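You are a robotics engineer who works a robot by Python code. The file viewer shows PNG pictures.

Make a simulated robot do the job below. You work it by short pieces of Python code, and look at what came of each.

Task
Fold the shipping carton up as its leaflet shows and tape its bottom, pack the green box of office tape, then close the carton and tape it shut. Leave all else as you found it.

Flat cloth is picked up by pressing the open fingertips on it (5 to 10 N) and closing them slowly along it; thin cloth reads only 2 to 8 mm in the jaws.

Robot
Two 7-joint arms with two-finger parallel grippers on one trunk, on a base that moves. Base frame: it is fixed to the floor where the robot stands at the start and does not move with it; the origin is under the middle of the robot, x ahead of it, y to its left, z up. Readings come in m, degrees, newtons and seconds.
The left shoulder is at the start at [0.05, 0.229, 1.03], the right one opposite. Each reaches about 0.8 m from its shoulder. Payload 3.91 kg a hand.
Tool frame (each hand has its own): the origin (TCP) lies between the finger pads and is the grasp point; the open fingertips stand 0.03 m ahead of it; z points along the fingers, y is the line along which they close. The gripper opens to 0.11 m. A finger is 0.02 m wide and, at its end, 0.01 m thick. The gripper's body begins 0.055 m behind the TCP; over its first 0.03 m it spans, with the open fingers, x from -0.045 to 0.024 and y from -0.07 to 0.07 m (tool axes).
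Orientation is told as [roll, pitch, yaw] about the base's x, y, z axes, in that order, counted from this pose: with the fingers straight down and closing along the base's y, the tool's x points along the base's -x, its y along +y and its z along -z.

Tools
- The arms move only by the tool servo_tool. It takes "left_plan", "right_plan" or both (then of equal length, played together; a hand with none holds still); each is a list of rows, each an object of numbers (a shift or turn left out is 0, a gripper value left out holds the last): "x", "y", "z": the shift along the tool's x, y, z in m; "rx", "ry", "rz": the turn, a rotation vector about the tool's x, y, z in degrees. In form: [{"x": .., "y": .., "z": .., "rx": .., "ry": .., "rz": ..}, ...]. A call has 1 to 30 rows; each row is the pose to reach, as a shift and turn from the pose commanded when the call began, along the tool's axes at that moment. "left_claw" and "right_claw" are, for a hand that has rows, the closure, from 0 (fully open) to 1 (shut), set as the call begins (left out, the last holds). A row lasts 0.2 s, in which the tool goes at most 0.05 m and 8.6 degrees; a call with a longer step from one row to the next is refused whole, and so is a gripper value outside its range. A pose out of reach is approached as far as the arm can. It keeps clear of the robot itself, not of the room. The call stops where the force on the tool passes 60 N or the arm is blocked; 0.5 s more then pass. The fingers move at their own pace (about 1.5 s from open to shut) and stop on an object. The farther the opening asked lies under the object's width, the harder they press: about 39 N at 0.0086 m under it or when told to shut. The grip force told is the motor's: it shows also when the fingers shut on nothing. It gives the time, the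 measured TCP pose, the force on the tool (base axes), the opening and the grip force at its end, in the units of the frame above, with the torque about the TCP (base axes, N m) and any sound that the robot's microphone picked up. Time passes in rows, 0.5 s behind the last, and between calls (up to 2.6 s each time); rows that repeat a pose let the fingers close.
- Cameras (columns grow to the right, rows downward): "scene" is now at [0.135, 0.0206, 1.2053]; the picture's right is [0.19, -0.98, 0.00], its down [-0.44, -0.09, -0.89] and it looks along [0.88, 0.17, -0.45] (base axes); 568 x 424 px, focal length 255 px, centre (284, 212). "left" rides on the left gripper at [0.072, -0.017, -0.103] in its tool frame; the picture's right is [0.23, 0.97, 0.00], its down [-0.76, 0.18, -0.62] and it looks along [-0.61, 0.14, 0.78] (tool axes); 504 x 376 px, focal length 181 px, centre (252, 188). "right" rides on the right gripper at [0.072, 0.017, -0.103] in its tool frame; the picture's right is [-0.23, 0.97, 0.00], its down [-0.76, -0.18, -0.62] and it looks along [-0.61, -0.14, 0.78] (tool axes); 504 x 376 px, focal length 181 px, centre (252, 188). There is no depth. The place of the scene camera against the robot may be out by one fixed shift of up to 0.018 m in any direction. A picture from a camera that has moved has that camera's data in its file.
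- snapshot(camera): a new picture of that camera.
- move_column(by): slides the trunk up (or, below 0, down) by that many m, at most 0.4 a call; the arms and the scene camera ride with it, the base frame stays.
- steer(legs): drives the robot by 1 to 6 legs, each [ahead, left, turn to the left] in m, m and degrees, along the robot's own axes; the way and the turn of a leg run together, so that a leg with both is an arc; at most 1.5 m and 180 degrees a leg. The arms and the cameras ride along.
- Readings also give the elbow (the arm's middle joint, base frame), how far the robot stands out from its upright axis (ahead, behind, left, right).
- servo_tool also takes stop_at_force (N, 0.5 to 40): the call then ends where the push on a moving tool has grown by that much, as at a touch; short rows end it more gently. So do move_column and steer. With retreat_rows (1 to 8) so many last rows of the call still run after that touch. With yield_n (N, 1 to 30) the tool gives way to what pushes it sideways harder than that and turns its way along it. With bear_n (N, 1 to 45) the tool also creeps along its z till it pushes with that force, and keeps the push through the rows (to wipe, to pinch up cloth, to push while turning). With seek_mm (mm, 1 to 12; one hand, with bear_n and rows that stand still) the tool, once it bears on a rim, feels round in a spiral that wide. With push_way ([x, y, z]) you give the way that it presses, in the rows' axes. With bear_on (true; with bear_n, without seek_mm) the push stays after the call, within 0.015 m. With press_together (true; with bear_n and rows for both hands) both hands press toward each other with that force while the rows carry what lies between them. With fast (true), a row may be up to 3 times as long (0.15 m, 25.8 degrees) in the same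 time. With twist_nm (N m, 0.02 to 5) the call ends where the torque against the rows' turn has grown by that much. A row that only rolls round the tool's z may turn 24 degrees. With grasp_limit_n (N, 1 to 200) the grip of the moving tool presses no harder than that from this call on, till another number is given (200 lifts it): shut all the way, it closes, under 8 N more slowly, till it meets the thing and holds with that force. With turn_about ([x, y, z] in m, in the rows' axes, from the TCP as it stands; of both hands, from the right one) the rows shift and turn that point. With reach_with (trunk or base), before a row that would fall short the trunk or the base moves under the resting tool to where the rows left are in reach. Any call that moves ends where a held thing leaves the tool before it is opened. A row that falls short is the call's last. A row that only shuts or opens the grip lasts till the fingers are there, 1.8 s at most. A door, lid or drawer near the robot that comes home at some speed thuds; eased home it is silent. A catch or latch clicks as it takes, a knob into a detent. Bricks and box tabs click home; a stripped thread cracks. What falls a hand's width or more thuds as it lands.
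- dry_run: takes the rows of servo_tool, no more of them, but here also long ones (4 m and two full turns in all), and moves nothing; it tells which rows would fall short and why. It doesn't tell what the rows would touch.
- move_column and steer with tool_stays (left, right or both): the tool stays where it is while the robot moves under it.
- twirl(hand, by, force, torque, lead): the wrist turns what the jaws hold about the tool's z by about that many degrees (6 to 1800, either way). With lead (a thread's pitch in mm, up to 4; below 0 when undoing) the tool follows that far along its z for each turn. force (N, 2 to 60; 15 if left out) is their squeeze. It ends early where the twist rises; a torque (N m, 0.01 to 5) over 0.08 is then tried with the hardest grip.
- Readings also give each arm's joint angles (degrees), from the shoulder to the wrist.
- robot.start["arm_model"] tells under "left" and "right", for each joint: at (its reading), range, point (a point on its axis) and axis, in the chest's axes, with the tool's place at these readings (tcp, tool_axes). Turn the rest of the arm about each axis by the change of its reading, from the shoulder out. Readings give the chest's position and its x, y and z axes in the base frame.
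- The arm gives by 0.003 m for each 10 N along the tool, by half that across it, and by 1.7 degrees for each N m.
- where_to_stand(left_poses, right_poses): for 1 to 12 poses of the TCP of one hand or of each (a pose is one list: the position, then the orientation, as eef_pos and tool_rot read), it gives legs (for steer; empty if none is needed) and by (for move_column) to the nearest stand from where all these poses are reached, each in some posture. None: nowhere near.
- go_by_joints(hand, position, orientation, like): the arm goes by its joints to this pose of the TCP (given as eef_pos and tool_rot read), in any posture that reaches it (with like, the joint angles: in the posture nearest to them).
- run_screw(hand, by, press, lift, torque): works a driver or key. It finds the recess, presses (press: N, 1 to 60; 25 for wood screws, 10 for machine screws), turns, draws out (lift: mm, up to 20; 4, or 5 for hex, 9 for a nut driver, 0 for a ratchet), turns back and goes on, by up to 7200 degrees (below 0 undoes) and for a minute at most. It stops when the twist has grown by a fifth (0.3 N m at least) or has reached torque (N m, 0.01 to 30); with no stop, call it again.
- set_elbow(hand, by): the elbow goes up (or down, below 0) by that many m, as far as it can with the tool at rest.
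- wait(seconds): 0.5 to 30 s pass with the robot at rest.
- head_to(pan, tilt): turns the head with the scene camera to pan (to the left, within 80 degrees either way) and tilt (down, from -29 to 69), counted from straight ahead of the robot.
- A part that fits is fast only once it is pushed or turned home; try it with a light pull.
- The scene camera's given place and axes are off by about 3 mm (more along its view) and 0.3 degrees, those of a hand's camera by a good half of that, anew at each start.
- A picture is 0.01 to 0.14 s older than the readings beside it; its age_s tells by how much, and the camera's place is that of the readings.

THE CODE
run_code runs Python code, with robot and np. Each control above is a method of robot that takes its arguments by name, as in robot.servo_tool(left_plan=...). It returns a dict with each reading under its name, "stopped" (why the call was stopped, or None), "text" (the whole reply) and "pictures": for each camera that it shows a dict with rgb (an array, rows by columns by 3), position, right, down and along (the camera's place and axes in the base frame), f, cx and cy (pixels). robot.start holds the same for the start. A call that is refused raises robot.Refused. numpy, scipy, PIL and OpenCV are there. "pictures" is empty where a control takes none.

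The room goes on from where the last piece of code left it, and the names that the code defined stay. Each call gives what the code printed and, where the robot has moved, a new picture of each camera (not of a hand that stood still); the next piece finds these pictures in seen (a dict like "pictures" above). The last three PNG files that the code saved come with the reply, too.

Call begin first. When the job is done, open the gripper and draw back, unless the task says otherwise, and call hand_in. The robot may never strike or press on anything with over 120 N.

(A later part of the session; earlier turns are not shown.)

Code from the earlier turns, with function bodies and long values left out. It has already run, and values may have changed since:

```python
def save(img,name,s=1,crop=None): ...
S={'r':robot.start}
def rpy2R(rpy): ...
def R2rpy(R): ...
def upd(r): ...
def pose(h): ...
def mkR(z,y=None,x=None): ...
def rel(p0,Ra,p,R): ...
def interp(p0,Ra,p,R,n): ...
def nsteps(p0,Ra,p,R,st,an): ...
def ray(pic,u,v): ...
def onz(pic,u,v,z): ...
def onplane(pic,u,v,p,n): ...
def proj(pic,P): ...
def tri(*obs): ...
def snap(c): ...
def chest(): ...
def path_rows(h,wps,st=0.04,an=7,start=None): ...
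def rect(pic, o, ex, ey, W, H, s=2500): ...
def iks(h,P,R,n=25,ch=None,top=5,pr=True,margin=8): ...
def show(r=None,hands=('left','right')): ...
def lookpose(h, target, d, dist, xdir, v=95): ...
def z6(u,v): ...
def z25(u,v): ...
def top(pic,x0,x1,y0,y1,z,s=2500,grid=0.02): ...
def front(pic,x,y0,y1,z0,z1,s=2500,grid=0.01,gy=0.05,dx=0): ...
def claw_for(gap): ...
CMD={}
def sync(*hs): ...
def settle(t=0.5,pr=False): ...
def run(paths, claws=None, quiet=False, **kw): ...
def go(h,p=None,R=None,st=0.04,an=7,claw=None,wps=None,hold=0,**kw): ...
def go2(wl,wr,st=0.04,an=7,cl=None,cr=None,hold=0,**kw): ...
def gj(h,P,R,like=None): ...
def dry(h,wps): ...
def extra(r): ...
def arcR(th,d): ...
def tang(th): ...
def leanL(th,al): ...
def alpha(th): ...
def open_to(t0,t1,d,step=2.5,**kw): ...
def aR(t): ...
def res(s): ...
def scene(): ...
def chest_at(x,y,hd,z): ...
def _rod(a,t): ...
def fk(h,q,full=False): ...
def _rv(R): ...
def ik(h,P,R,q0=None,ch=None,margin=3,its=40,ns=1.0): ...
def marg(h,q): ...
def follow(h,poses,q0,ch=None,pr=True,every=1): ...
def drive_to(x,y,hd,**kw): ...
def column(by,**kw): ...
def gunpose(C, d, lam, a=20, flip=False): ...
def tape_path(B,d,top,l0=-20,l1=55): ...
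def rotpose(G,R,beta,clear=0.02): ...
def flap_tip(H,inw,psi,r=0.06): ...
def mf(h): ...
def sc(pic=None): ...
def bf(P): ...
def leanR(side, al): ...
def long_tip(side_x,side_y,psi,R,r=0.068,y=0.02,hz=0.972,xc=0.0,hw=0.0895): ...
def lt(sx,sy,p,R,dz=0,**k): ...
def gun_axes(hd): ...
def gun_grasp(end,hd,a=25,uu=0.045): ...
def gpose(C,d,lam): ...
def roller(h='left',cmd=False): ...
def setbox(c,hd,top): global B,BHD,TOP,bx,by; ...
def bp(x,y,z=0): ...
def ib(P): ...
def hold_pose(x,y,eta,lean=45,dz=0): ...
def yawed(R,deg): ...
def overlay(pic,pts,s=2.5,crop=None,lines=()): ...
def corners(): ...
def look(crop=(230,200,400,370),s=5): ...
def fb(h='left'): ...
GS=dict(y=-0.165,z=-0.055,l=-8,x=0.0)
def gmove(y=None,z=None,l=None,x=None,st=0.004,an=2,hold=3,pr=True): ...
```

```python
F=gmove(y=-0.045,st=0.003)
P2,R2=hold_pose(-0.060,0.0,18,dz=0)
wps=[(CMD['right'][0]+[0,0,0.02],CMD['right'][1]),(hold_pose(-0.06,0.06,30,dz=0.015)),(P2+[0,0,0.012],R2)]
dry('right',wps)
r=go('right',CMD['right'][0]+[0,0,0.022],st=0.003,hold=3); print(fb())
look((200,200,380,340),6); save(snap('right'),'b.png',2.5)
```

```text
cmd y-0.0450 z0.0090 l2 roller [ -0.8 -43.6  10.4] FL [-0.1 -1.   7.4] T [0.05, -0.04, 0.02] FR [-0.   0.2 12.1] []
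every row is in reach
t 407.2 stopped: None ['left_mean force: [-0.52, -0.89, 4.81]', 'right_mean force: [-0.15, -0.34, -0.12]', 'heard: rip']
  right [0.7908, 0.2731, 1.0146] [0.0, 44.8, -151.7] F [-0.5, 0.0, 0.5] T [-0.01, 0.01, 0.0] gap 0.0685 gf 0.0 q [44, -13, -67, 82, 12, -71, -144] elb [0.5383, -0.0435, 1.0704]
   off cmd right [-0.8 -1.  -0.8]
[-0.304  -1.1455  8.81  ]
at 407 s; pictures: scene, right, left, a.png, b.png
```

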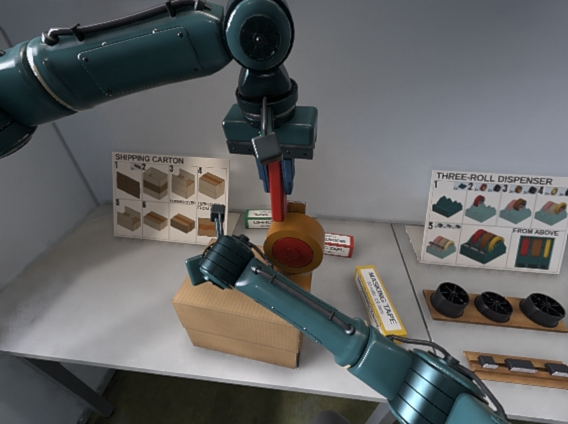

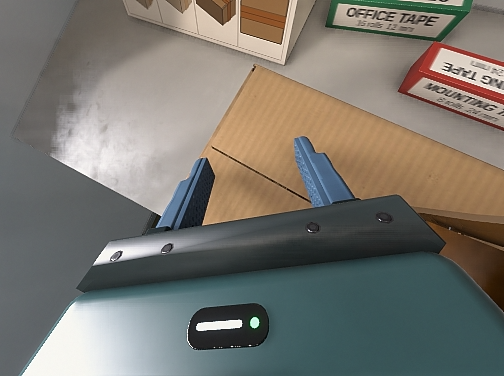

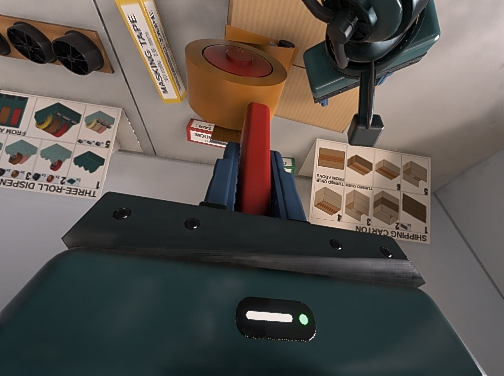

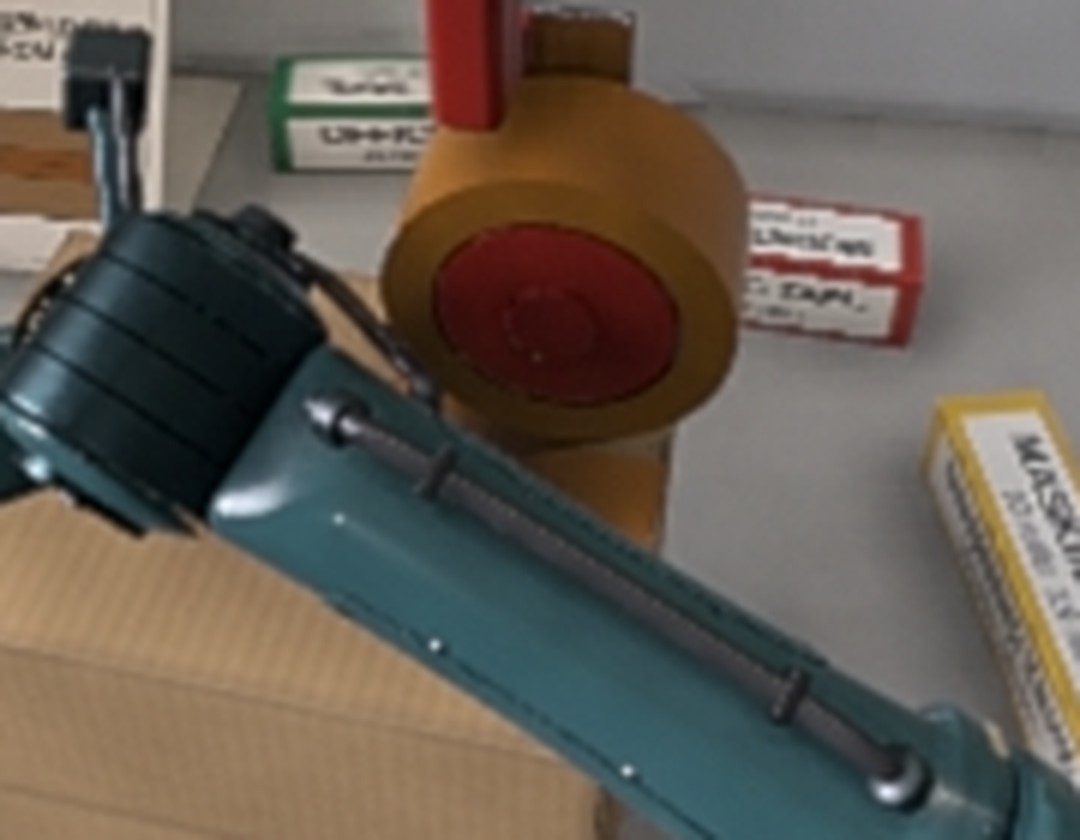

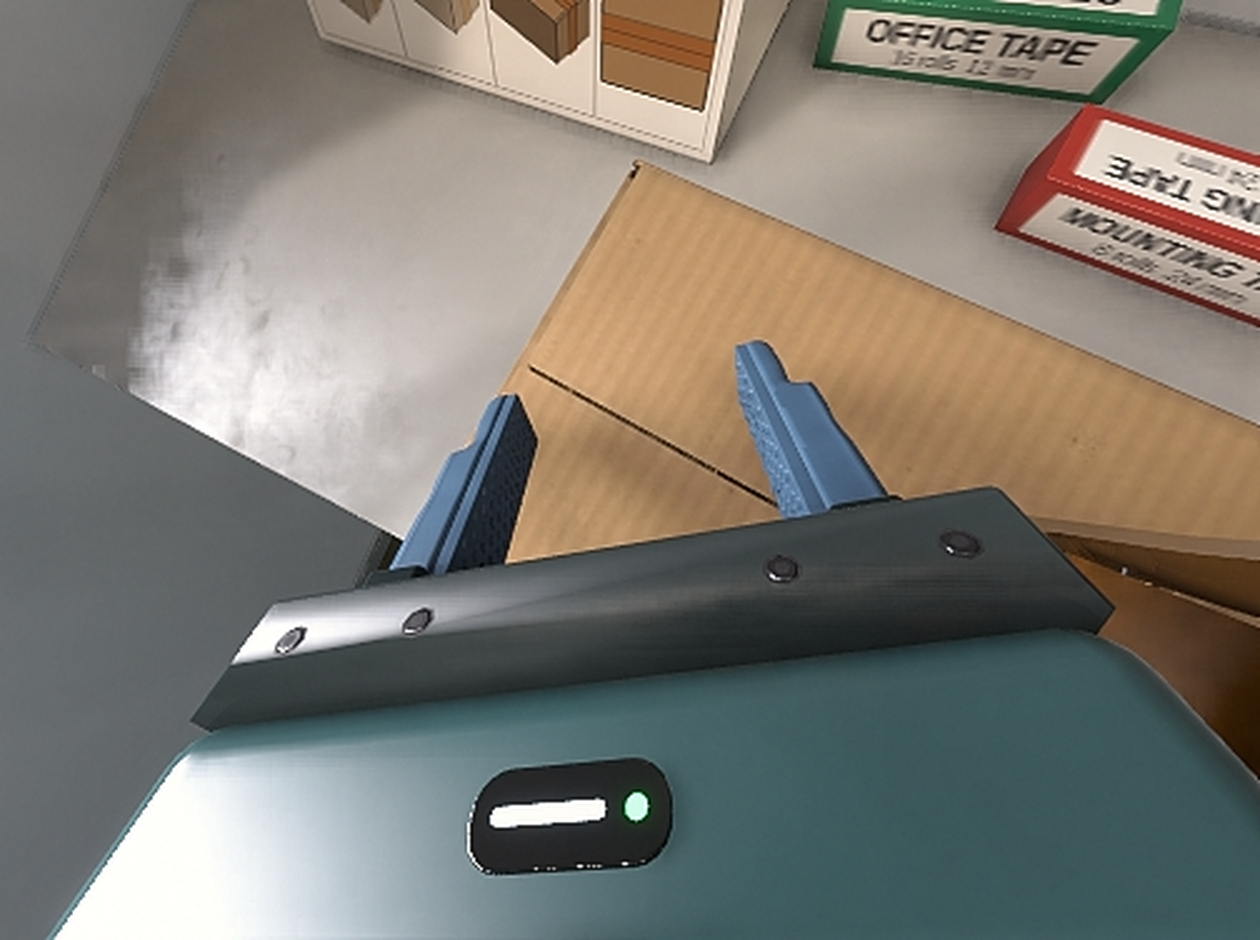

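```python
r=go('right',wps=wps[1:],st=0.012,an=3,hold=2)
def press_right(P,R,target=12,z0=0.004):
    dz=z0
    while dz>-0.016:
        go('right',P+[0,0,dz],R,st=0.003,hold=3,quiet=True); f=mf('right')[2]
        if f>target: break
        dz-=0.002 if f>3 else 0.003
    print('right press',dz,mf('right'),fb())
press_right(P2,R2)
for y,l in ((-0.02,8),(0.01,16),(0.04,24),(0.07,32),(0.10,38)):
    F=gmove(y=y,l=l,z=0.008,st=0.004)
    if abs(F[1])>6 or F[2]>14: break
look((130,180,380,340),4); save(snap('left'),'b.png',5,(180,0,400,150)); save(snap('right'),'c.png',2.5)
```

```text
t 410.2 stopped: None ['left_mean force: [-0.53, -0.71, 3.98]', 'right_mean force: [-0.24, 0.01, -0.14]']
  right [0.7086, 0.2142, 1.013] [-0.1, 45.0, -173.8] F [0.2, -1.1, 0.9] T [-0.02, 0.03, -0.01] gap 0.0685 gf 0.0 q [35, -8, -73, 102, -7, -95, -122] elb [0.495, -0.0638, 1.0294]
   off cmd right [-2.5 -1.2 -0.4]
right press -0.008 [ 0.32 -0.33 12.16] [-0.0282 -0.7513  7.91  ]
cmd y-0.0200 z0.0080 l8 roller [ -0.9 -21.7  13.6] FL [ 0.1 -1.3 11.1] T [-0.12, 0.07, 0.01] FR [ 0.1  0.2 11.7] ['heard: rip']
cmd y0.0100 z0.0080 l16 roller [-0.5  7.3 12.2] FL [-0.1 -0.9 10.5] T [-0.47, 0.07, 0.02] FR [ 0.2  0.1 11.7] ['heard: rip']
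cmd y0.0400 z0.0080 l24 roller [-0.3 34.5 12.4] FL [-0.2 -1.1  9.9] T [-0.66, 0.17, -0.03] FR [ 0.3  0.2 11.9] ['heard: rip']
cmd y0.0700 z0.0080 l32 roller [-1.8 65.6 13.9] FL [-0.1 -1.   7.7] T [-0.65, 0.2, 0.0] FR [-0.2  0.2 12. ] ['heard: rip']
cmd y0.1000 z0.0080 l38 roller [-0.8 95.5 13.6] FL [ 0.  -1.   7.2] T [-0.81, 0.18, 0.01] FR [ 0.1  0.1 11.8] ['heard: rip, rip']
at 427 s; pictures: scene, right, left, a.png, b.png, c.png
```

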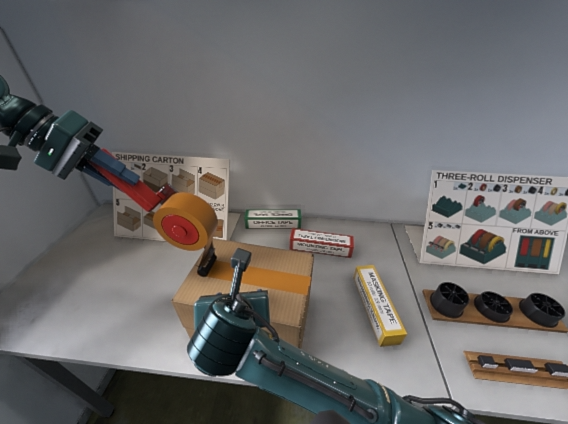

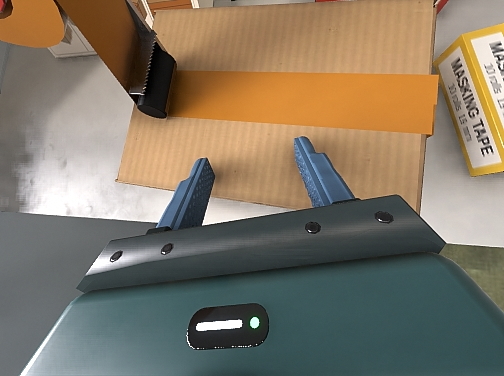

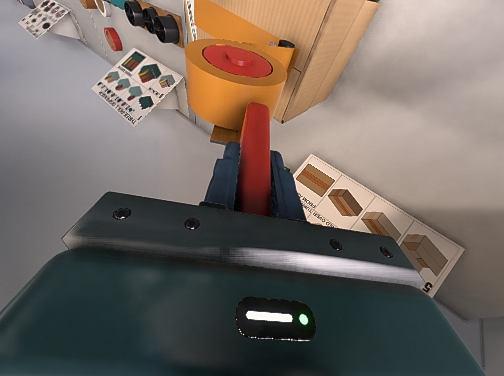

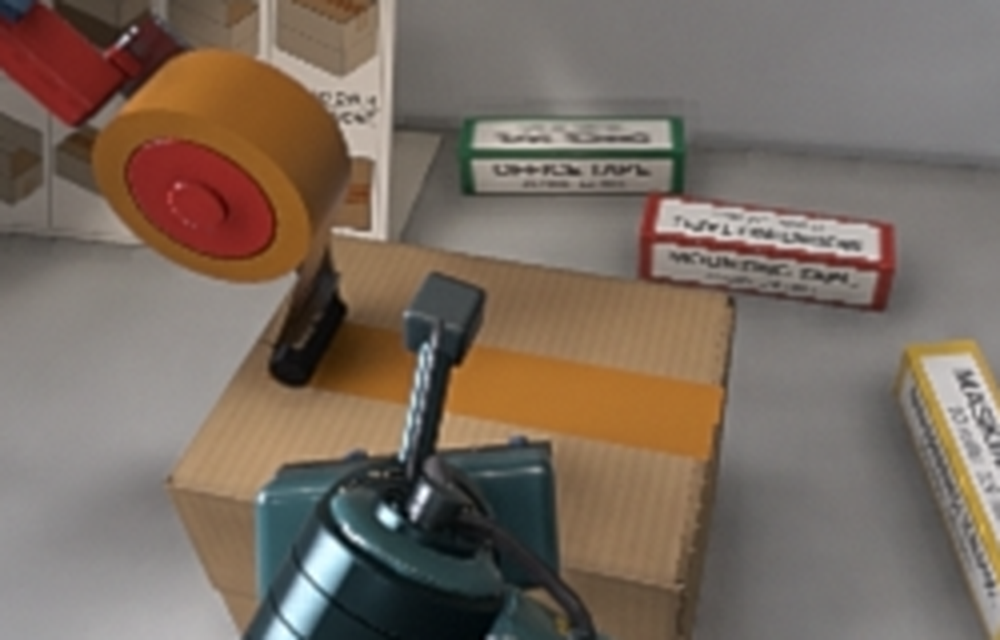

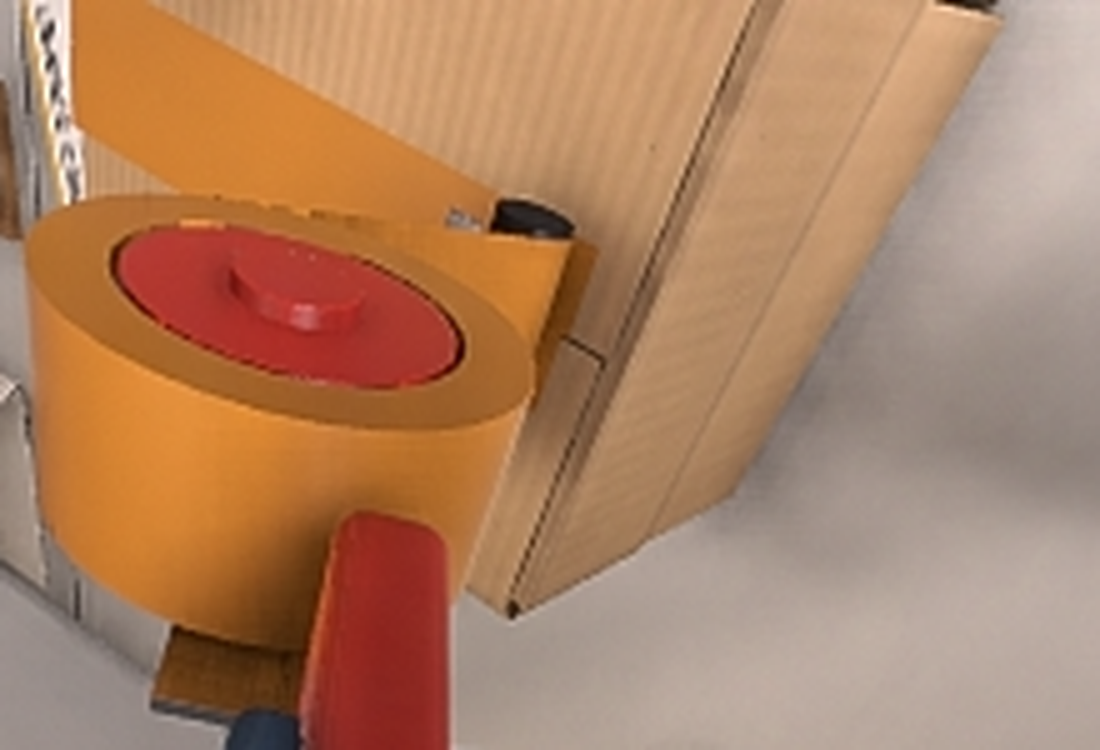

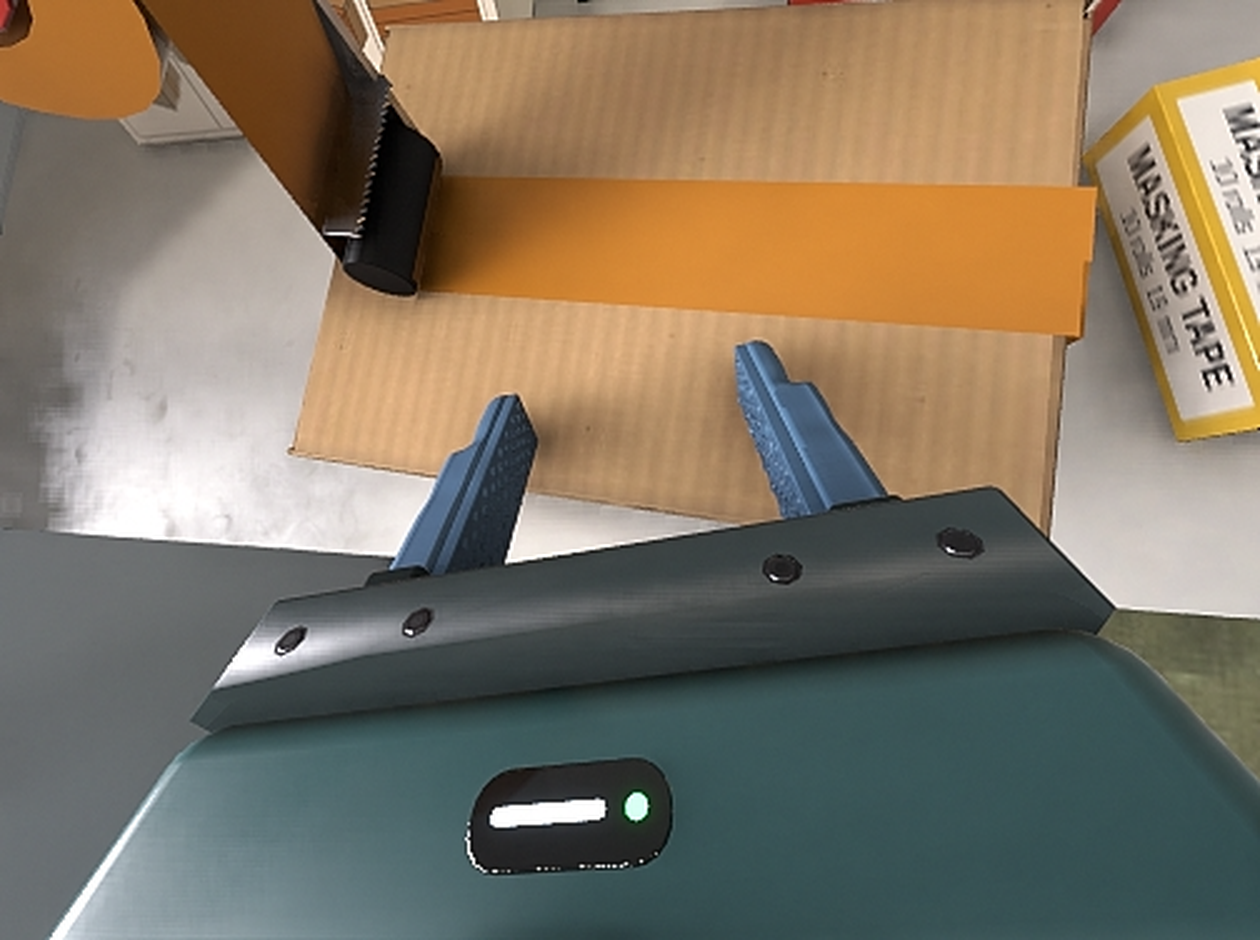

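```python
for y,z,l in ((0.115,0.006,48),(0.126,0.005,56),(0.132,0.003,58),(0.137,-0.001,58),(0.140,-0.006,58),(0.141,-0.012,58)):
    F=gmove(y=y,z=z,l=l,st=0.002)
    if np.linalg.norm(F)>14: break
look((130,200,280,340),6); save(snap('left'),'b.png',5,(180,0,400,150))
```

```text
cmd y0.1150 z0.0060 l48 roller [ -0.5 109.7  14.3] FL [ 0.1 -0.5  8.4] T [-1.03, 0.19, 0.05] FR [ 0.3  0.3 12. ] []
cmd y0.1260 z0.0050 l56 roller [ -0.7 122.2  14. ] FL [-0.1  0.2  8.6] T [-1.15, 0.22, 0.03] FR [ 0.1 -0.3 11.9] ['heard: rip']
cmd y0.1320 z0.0030 l58 roller [ -1.6 124.3  13.8] FL [ 0.2 -1.1  9.6] T [-1.52, 0.35, 0.02] FR [ 0.1 -0.2 12.9] []
cmd y0.1370 z-0.0010 l58 roller [  1.9 127.5  14.6] FL [-0.2 -0.9 10.8] T [-1.84, 0.43, 0.02] FR [ 0.2 -0.2 12.9] []
cmd y0.1400 z-0.0060 l58 roller [ -0.3 130.2  13.6] FL [ 0.2 -0.3 13.4] T [-2.23, 0.52, 0.03] FR [ 0.1  0.2 12.7] []
cmd y0.1410 z-0.0120 l58 roller [  0.6 130.9  12.4] FL [-0.4  2.1 17.1] T [-2.6, 0.56, -0.09] FR [ 0.2  0.2 12.7] []
at 437 s; pictures: scene, left, a.png, b.png
```

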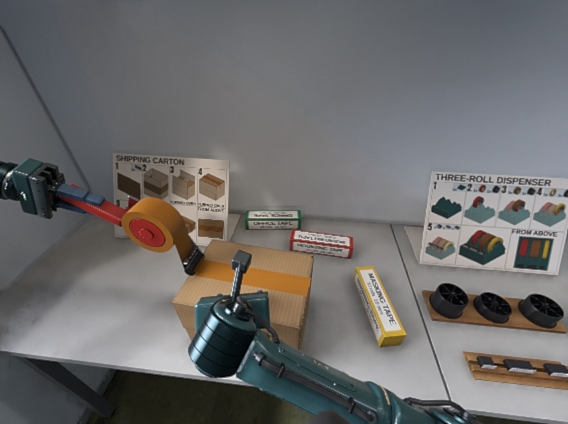

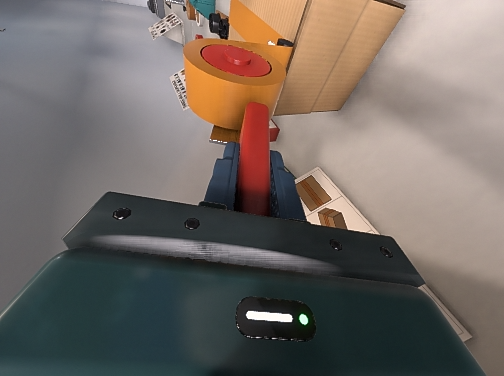

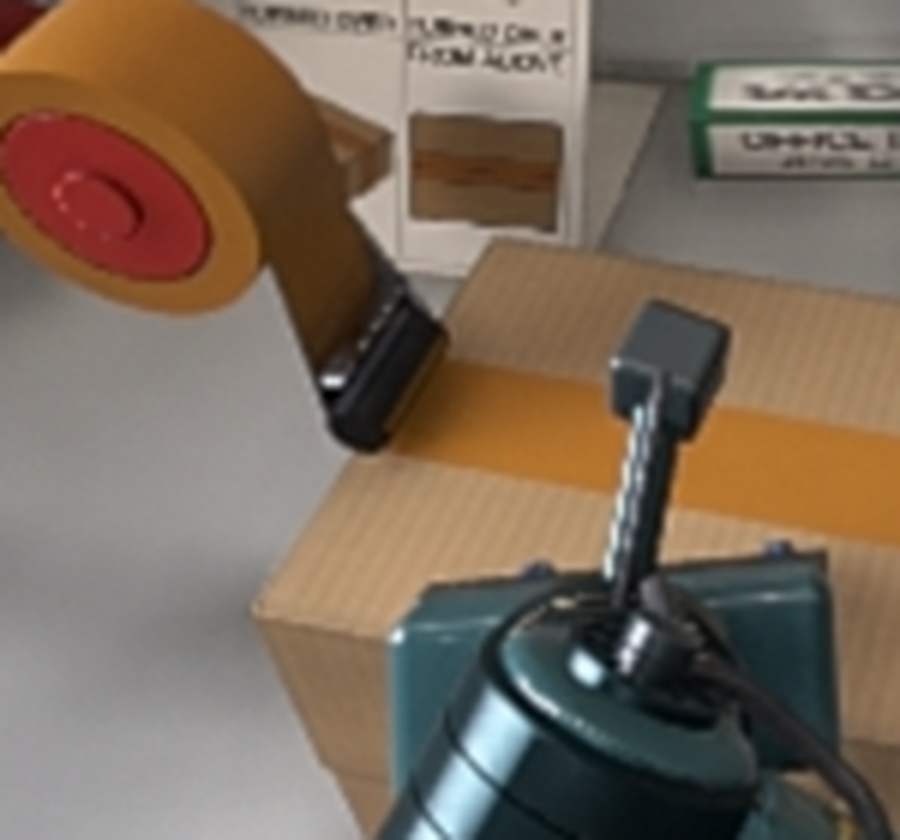

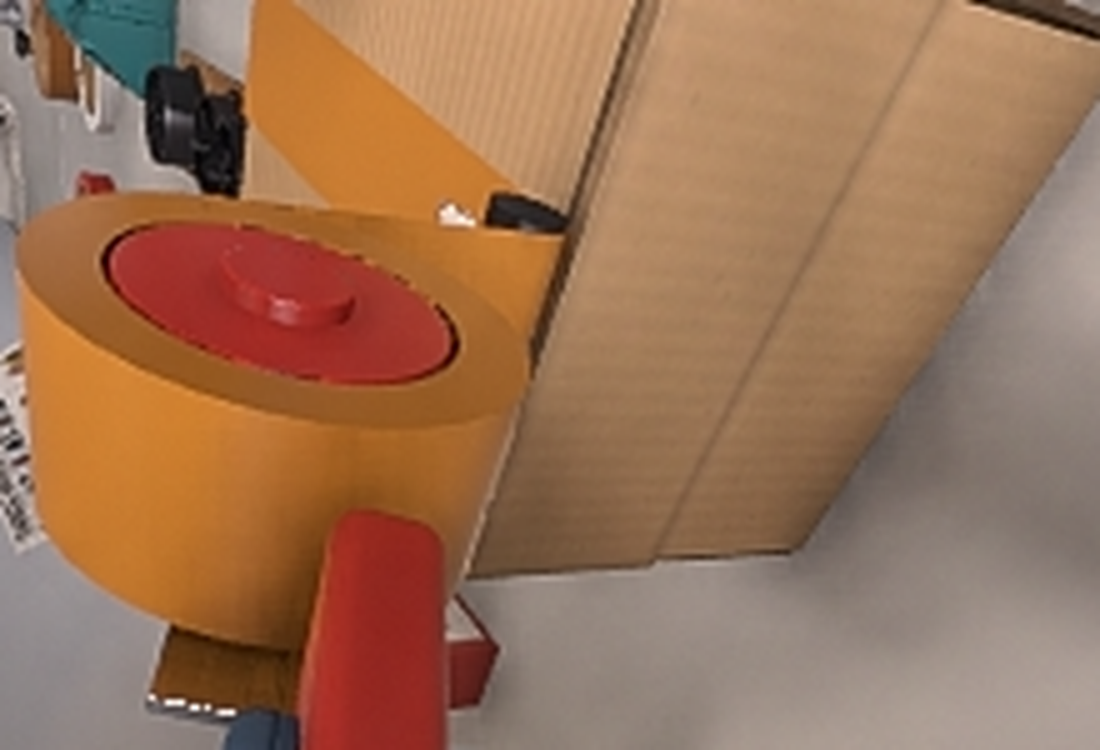

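```python
def comp(l,F):
    l=np.radians(l); a=np.array([np.sin(l),np.cos(l)]); v=np.array([-np.cos(l),np.sin(l)]); F=np.array(F,float)
    return a*(a@F)*0.00035+v*(v@F)*0.0016
def gforce(y,z,l,nang,f=5,**k):
    n=np.array([np.sin(np.radians(nang)),np.cos(np.radians(nang))]); t=np.array([n[1],-n[0]])
    d=comp(l,f*n-0.7*t)
    return gmove(y=y-d[0],z=z-d[1],l=l,**k)
for y,z,na in ((0.131,0.0135,0),(0.135,0.0128,20),(0.139,0.010,40),(0.1425,0.005,60),(0.1445,-0.001,80),(0.145,-0.008,90)):
    F=gforce(y,z,58,na,st=0.002)
    if np.linalg.norm(F)>14: break
look((130,200,280,340),6); save(snap('left'),'b.png',5,(180,0,400,150))
```

```text
cmd y0.1343 z0.0069 l58 roller [  0.2 130.   14.3] FL [ 0.1 -0.2  7.2] T [-0.95, 0.18, 0.04] FR [-0.1  0.4 13.2] []
cmd y0.1370 z0.0072 l58 roller [ -0.4 141.4   8.2] FL [0.3 2.7 7.1] T [-0.04, 0.06, 0.01] FR [-0.3 -0.3 13.1] []
cmd y0.1395 z0.0062 l58 roller [ -1.  141.2   8.1] FL [-0.   2.6  5.7] T [-0.29, 0.08, 0.01] FR [-0.2  0.2 13.3] []
cmd y0.1415 z0.0034 l58 roller [ -0.9 147.6  -3.5] FL [-0.   2.6  2.4] T [0.85, -0.16, -0.03] FR [ 0.1 -0.3 13.5] ['heard: rip']
cmd y0.1420 z-0.0002 l58 roller [  0.8 146.8  -6.1] FL [0.5 2.  0.4] T [0.77, -0.15, -0.01] FR [-0.1 -0.3 13.5] []
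cmd y0.1419 z-0.0061 l58 roller [  0.4 146.3 -11.7] FL [0.3 2.4 0.1] T [0.85, -0.16, -0.02] FR [ 0.1 -0.  13.3] []
at 446 s; pictures: scene, left, a.png, b.png
```

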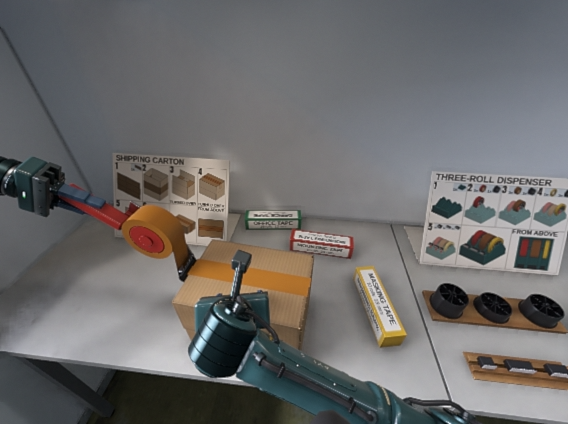

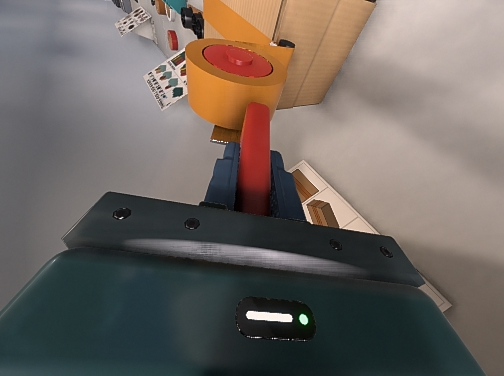

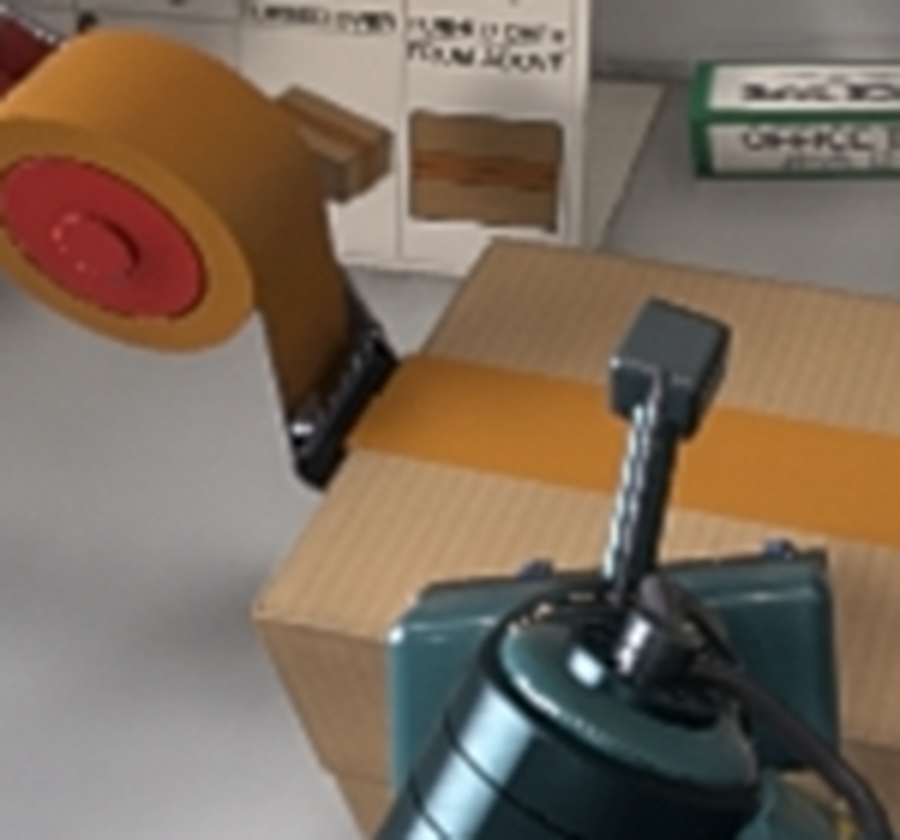

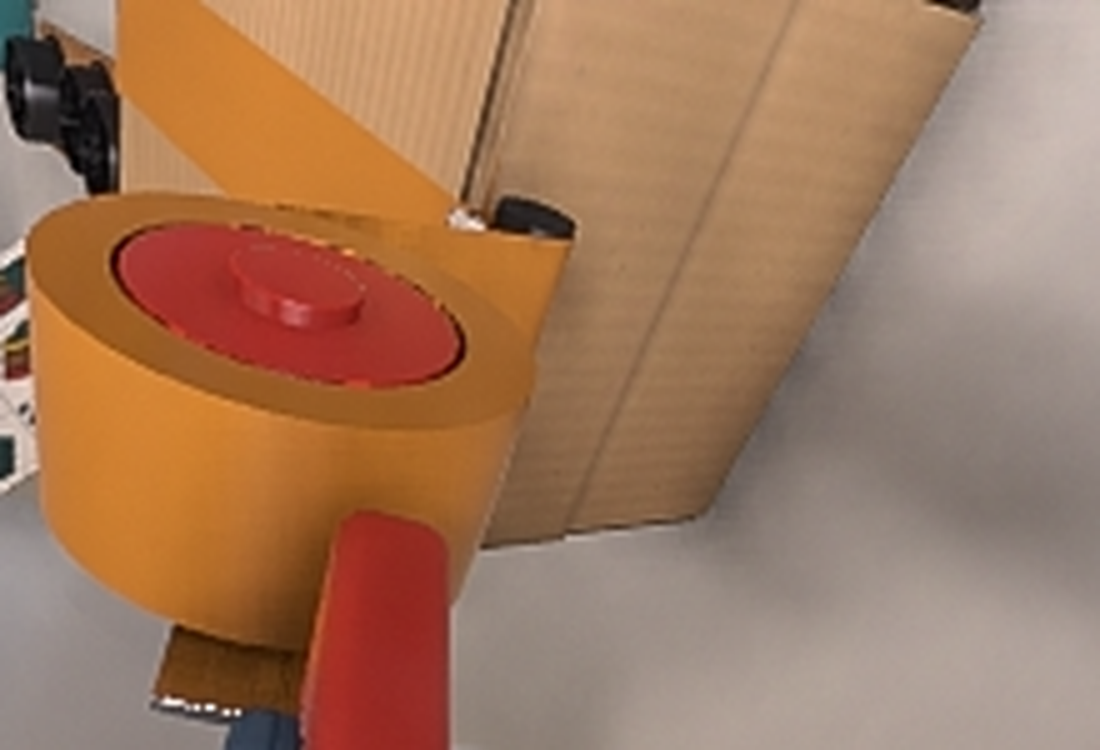

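```python
F=gmove(y=0.139,st=0.001)
for z in (-0.018,-0.03,-0.045,-0.063):
    y=GS['y']-np.clip((4.8-F[1])*0.0007,-0.002,0.002)
    F=gmove(y=y,z=z,st=0.003)
look((100,200,280,360),6); save(snap('left'),'b.png',5,(180,0,400,150))
```

```text
cmd y0.1390 z-0.0061 l58 roller [ -1.  146.  -13.5] FL [-0.3  3.8 -0. ] T [1.09, -0.23, -0.04] FR [ 0.2 -0.2 13.5] []
cmd y0.1383 z-0.0180 l58 roller [ -0.1 146.4 -26.8] FL [ 0.2  3.9 -0.1] T [1.08, -0.21, -0.07] FR [ 0.2 -0.1 13.6] ['heard: rip']
cmd y0.1377 z-0.0300 l58 roller [ -0.8 147.2 -37. ] FL [0.1 4.1 0.3] T [1.1, -0.2, 0.0] FR [ 0.3 -0.4 14.1] ['heard: rip']
cmd y0.1372 z-0.0450 l58 roller [ -0.2 146.4 -52.9] FL [0.  4.7 0.4] T [1.17, -0.25, -0.01] FR [ 0.1 -0.1 13.8] []
cmd y0.1371 z-0.0630 l58 roller [ -1.1 146.6 -70.8] FL [0.5 4.8 0. ] T [1.16, -0.21, -0.05] FR [ 0.  -0.4 13.6] []
at 455 s; pictures: scene, left, a.png, b.png
```

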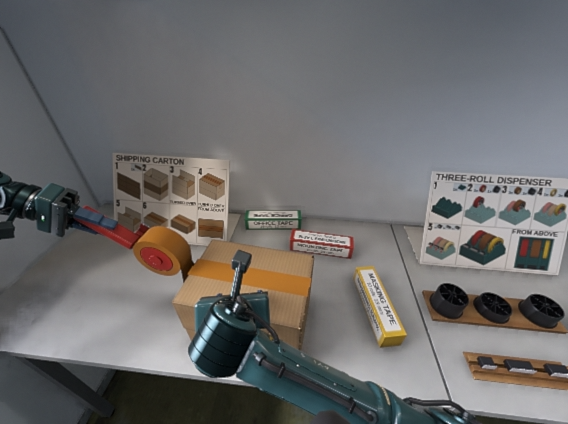

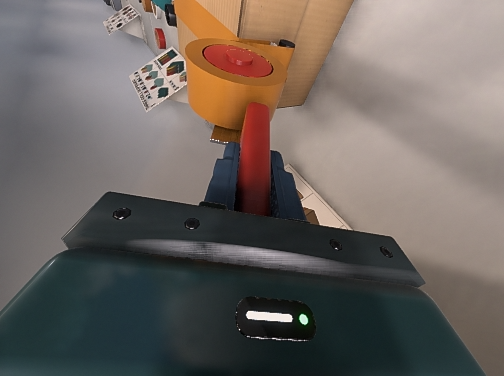

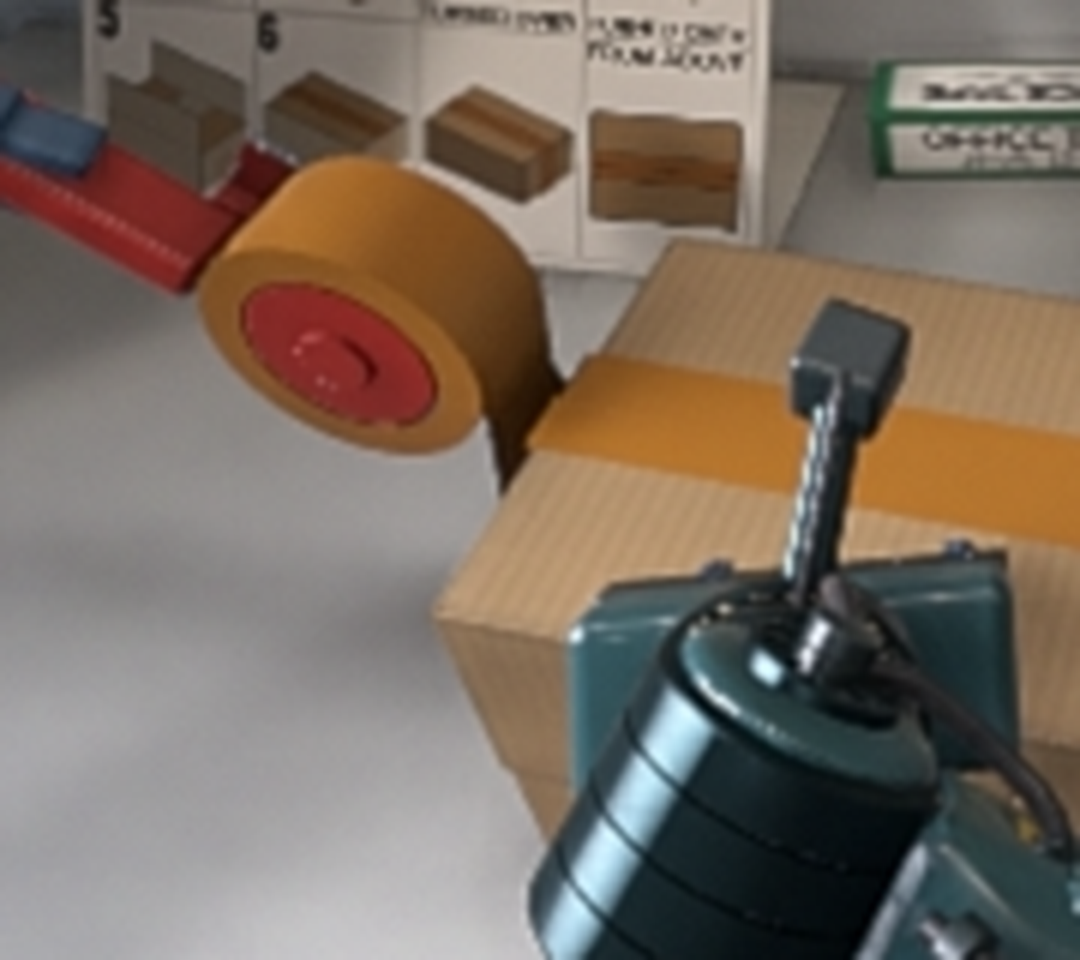

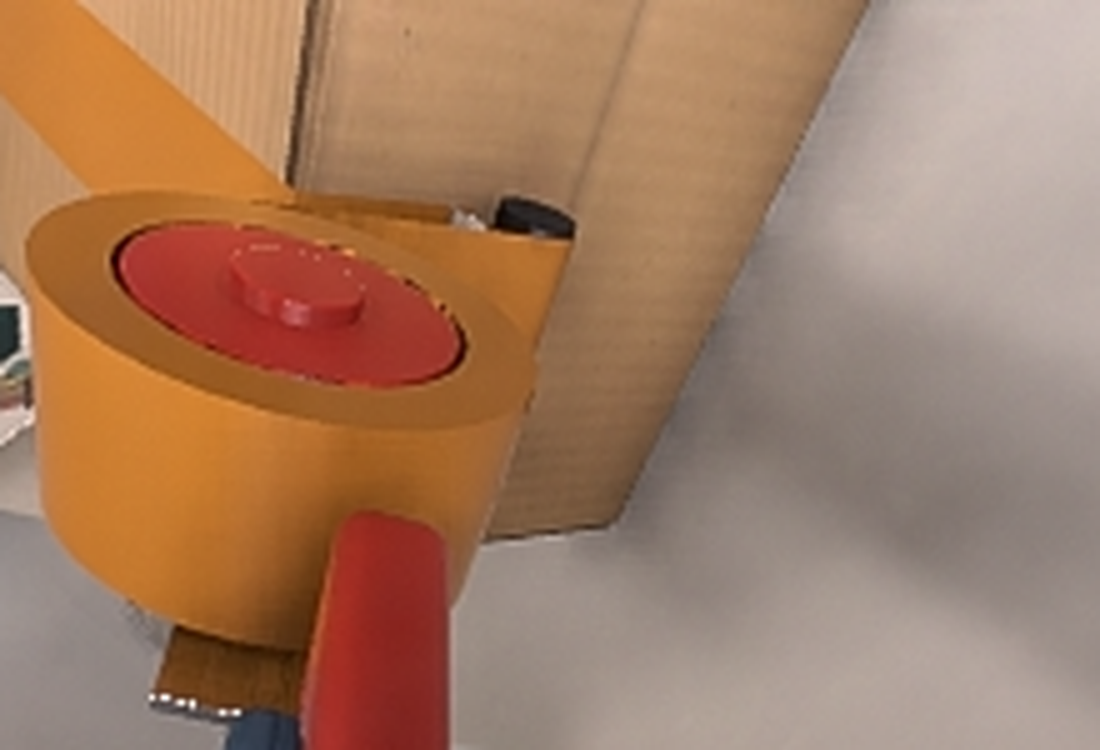

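```python
for l in (52,46,42,39,36):
    F=gforce(0.1460,-0.0705,l,90,f=5,an=1.5)
    if np.linalg.norm(F)>10 or any('heard' in e and 'rip' not in e for e in extra(S['r'])): break
look((100,180,280,340),6); save(snap('left'),'b.png',8,(210,10,340,100))
```

```text
cmd y0.1423 z-0.0683 l52 roller [ -2.2 146.7 -73.2] FL [-0.   1.5 -0.1] T [0.93, -0.18, -0.02] FR [ 0.1 -0.1 13.8] []
cmd y0.1417 z-0.0681 l46 roller [  1.3 146.8 -71.7] FL [ 0.2  2.9 -0. ] T [1.03, -0.23, -0.02] FR [-0.3  0.  13.8] []
cmd y0.1412 z-0.0680 l42 roller [  0.6 147.  -69.9] FL [0.2 4.5 0.4] T [0.98, -0.16, -0.03] FR [ 0.  -0.6 14. ] []
cmd y0.1409 z-0.0680 l39 roller [  1.  148.9 -69.8] FL [1.1 5.3 1.2] T [1.0, -0.27, 0.08] FR [ 0.3 -0.2 13.9] []
cmd y0.1406 z-0.0681 l36 roller [  0.4 146.6 -68.4] FL [0.2 6.2 2.9] T [0.98, -0.19, -0.08] FR [ 0.4 -0.2 13.8] []
at 462 s; pictures: scene, left, a.png, b.png
```

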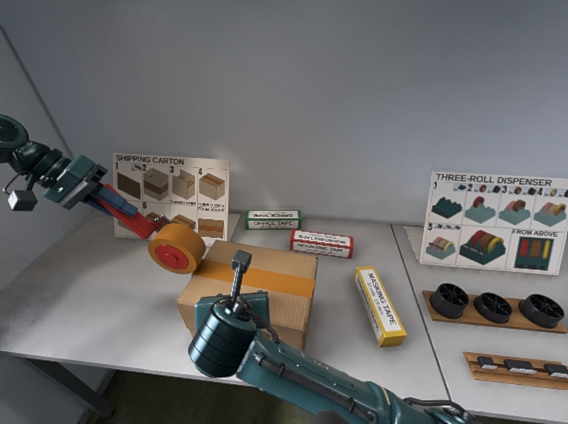

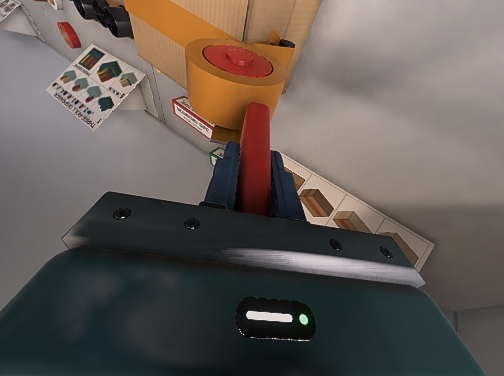

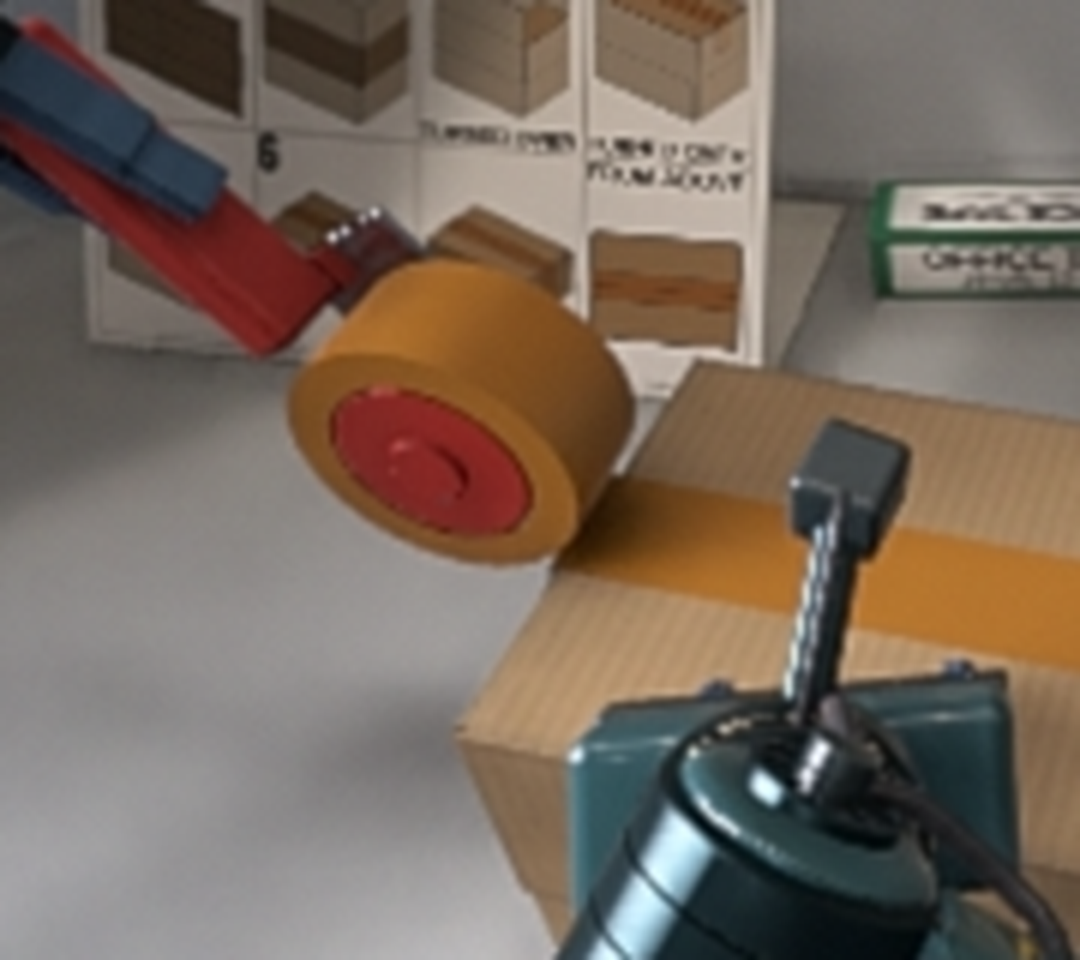

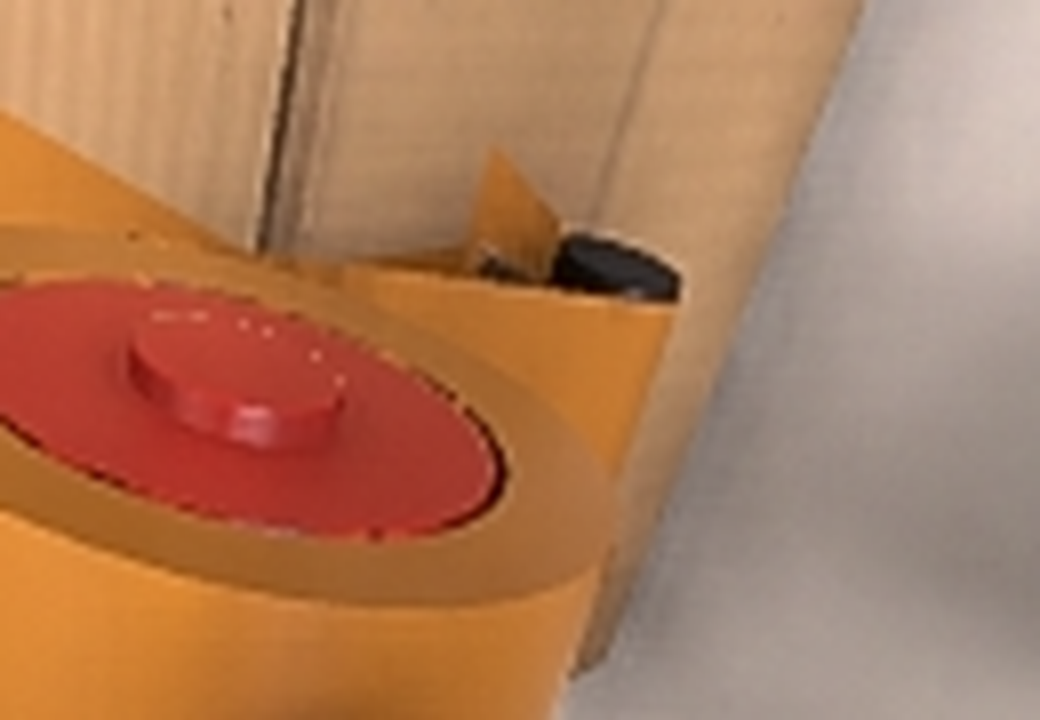

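```python
ims=[snap('left')['rgb'][10:90,230:320]]
for l,f in ((38,3.5),(42,3),(47,3)):
    F=gforce(0.1430,-0.0705,l,90,f=f,an=1.5); ims.append(snap('left')['rgb'][10:90,230:320])
save(np.vstack([np.hstack(ims[:2]),np.hstack(ims[2:])]),'a.png',6.5)
```

```text
cmd y0.1395 z-0.0690 l38 roller [  0.9 143.3 -69.6] FL [0.3 6.  3.2] T [0.81, -0.13, -0.07] FR [-0.2  0.  13.7] []
cmd y0.1403 z-0.0693 l42 roller [ -0.4 138.8 -69. ] FL [-0.5 -0.1 -0.1] T [0.4, -0.1, 0.0] FR [ 0.   0.1 13.7] []
cmd y0.1406 z-0.0693 l47 roller [ -0.6 140.2 -68.8] FL [-0.  -0.3 -0. ] T [0.41, -0.07, 0.01] FR [-0.1 -0.1 13.8] []
at 466 s; pictures: scene, left, a.png
```

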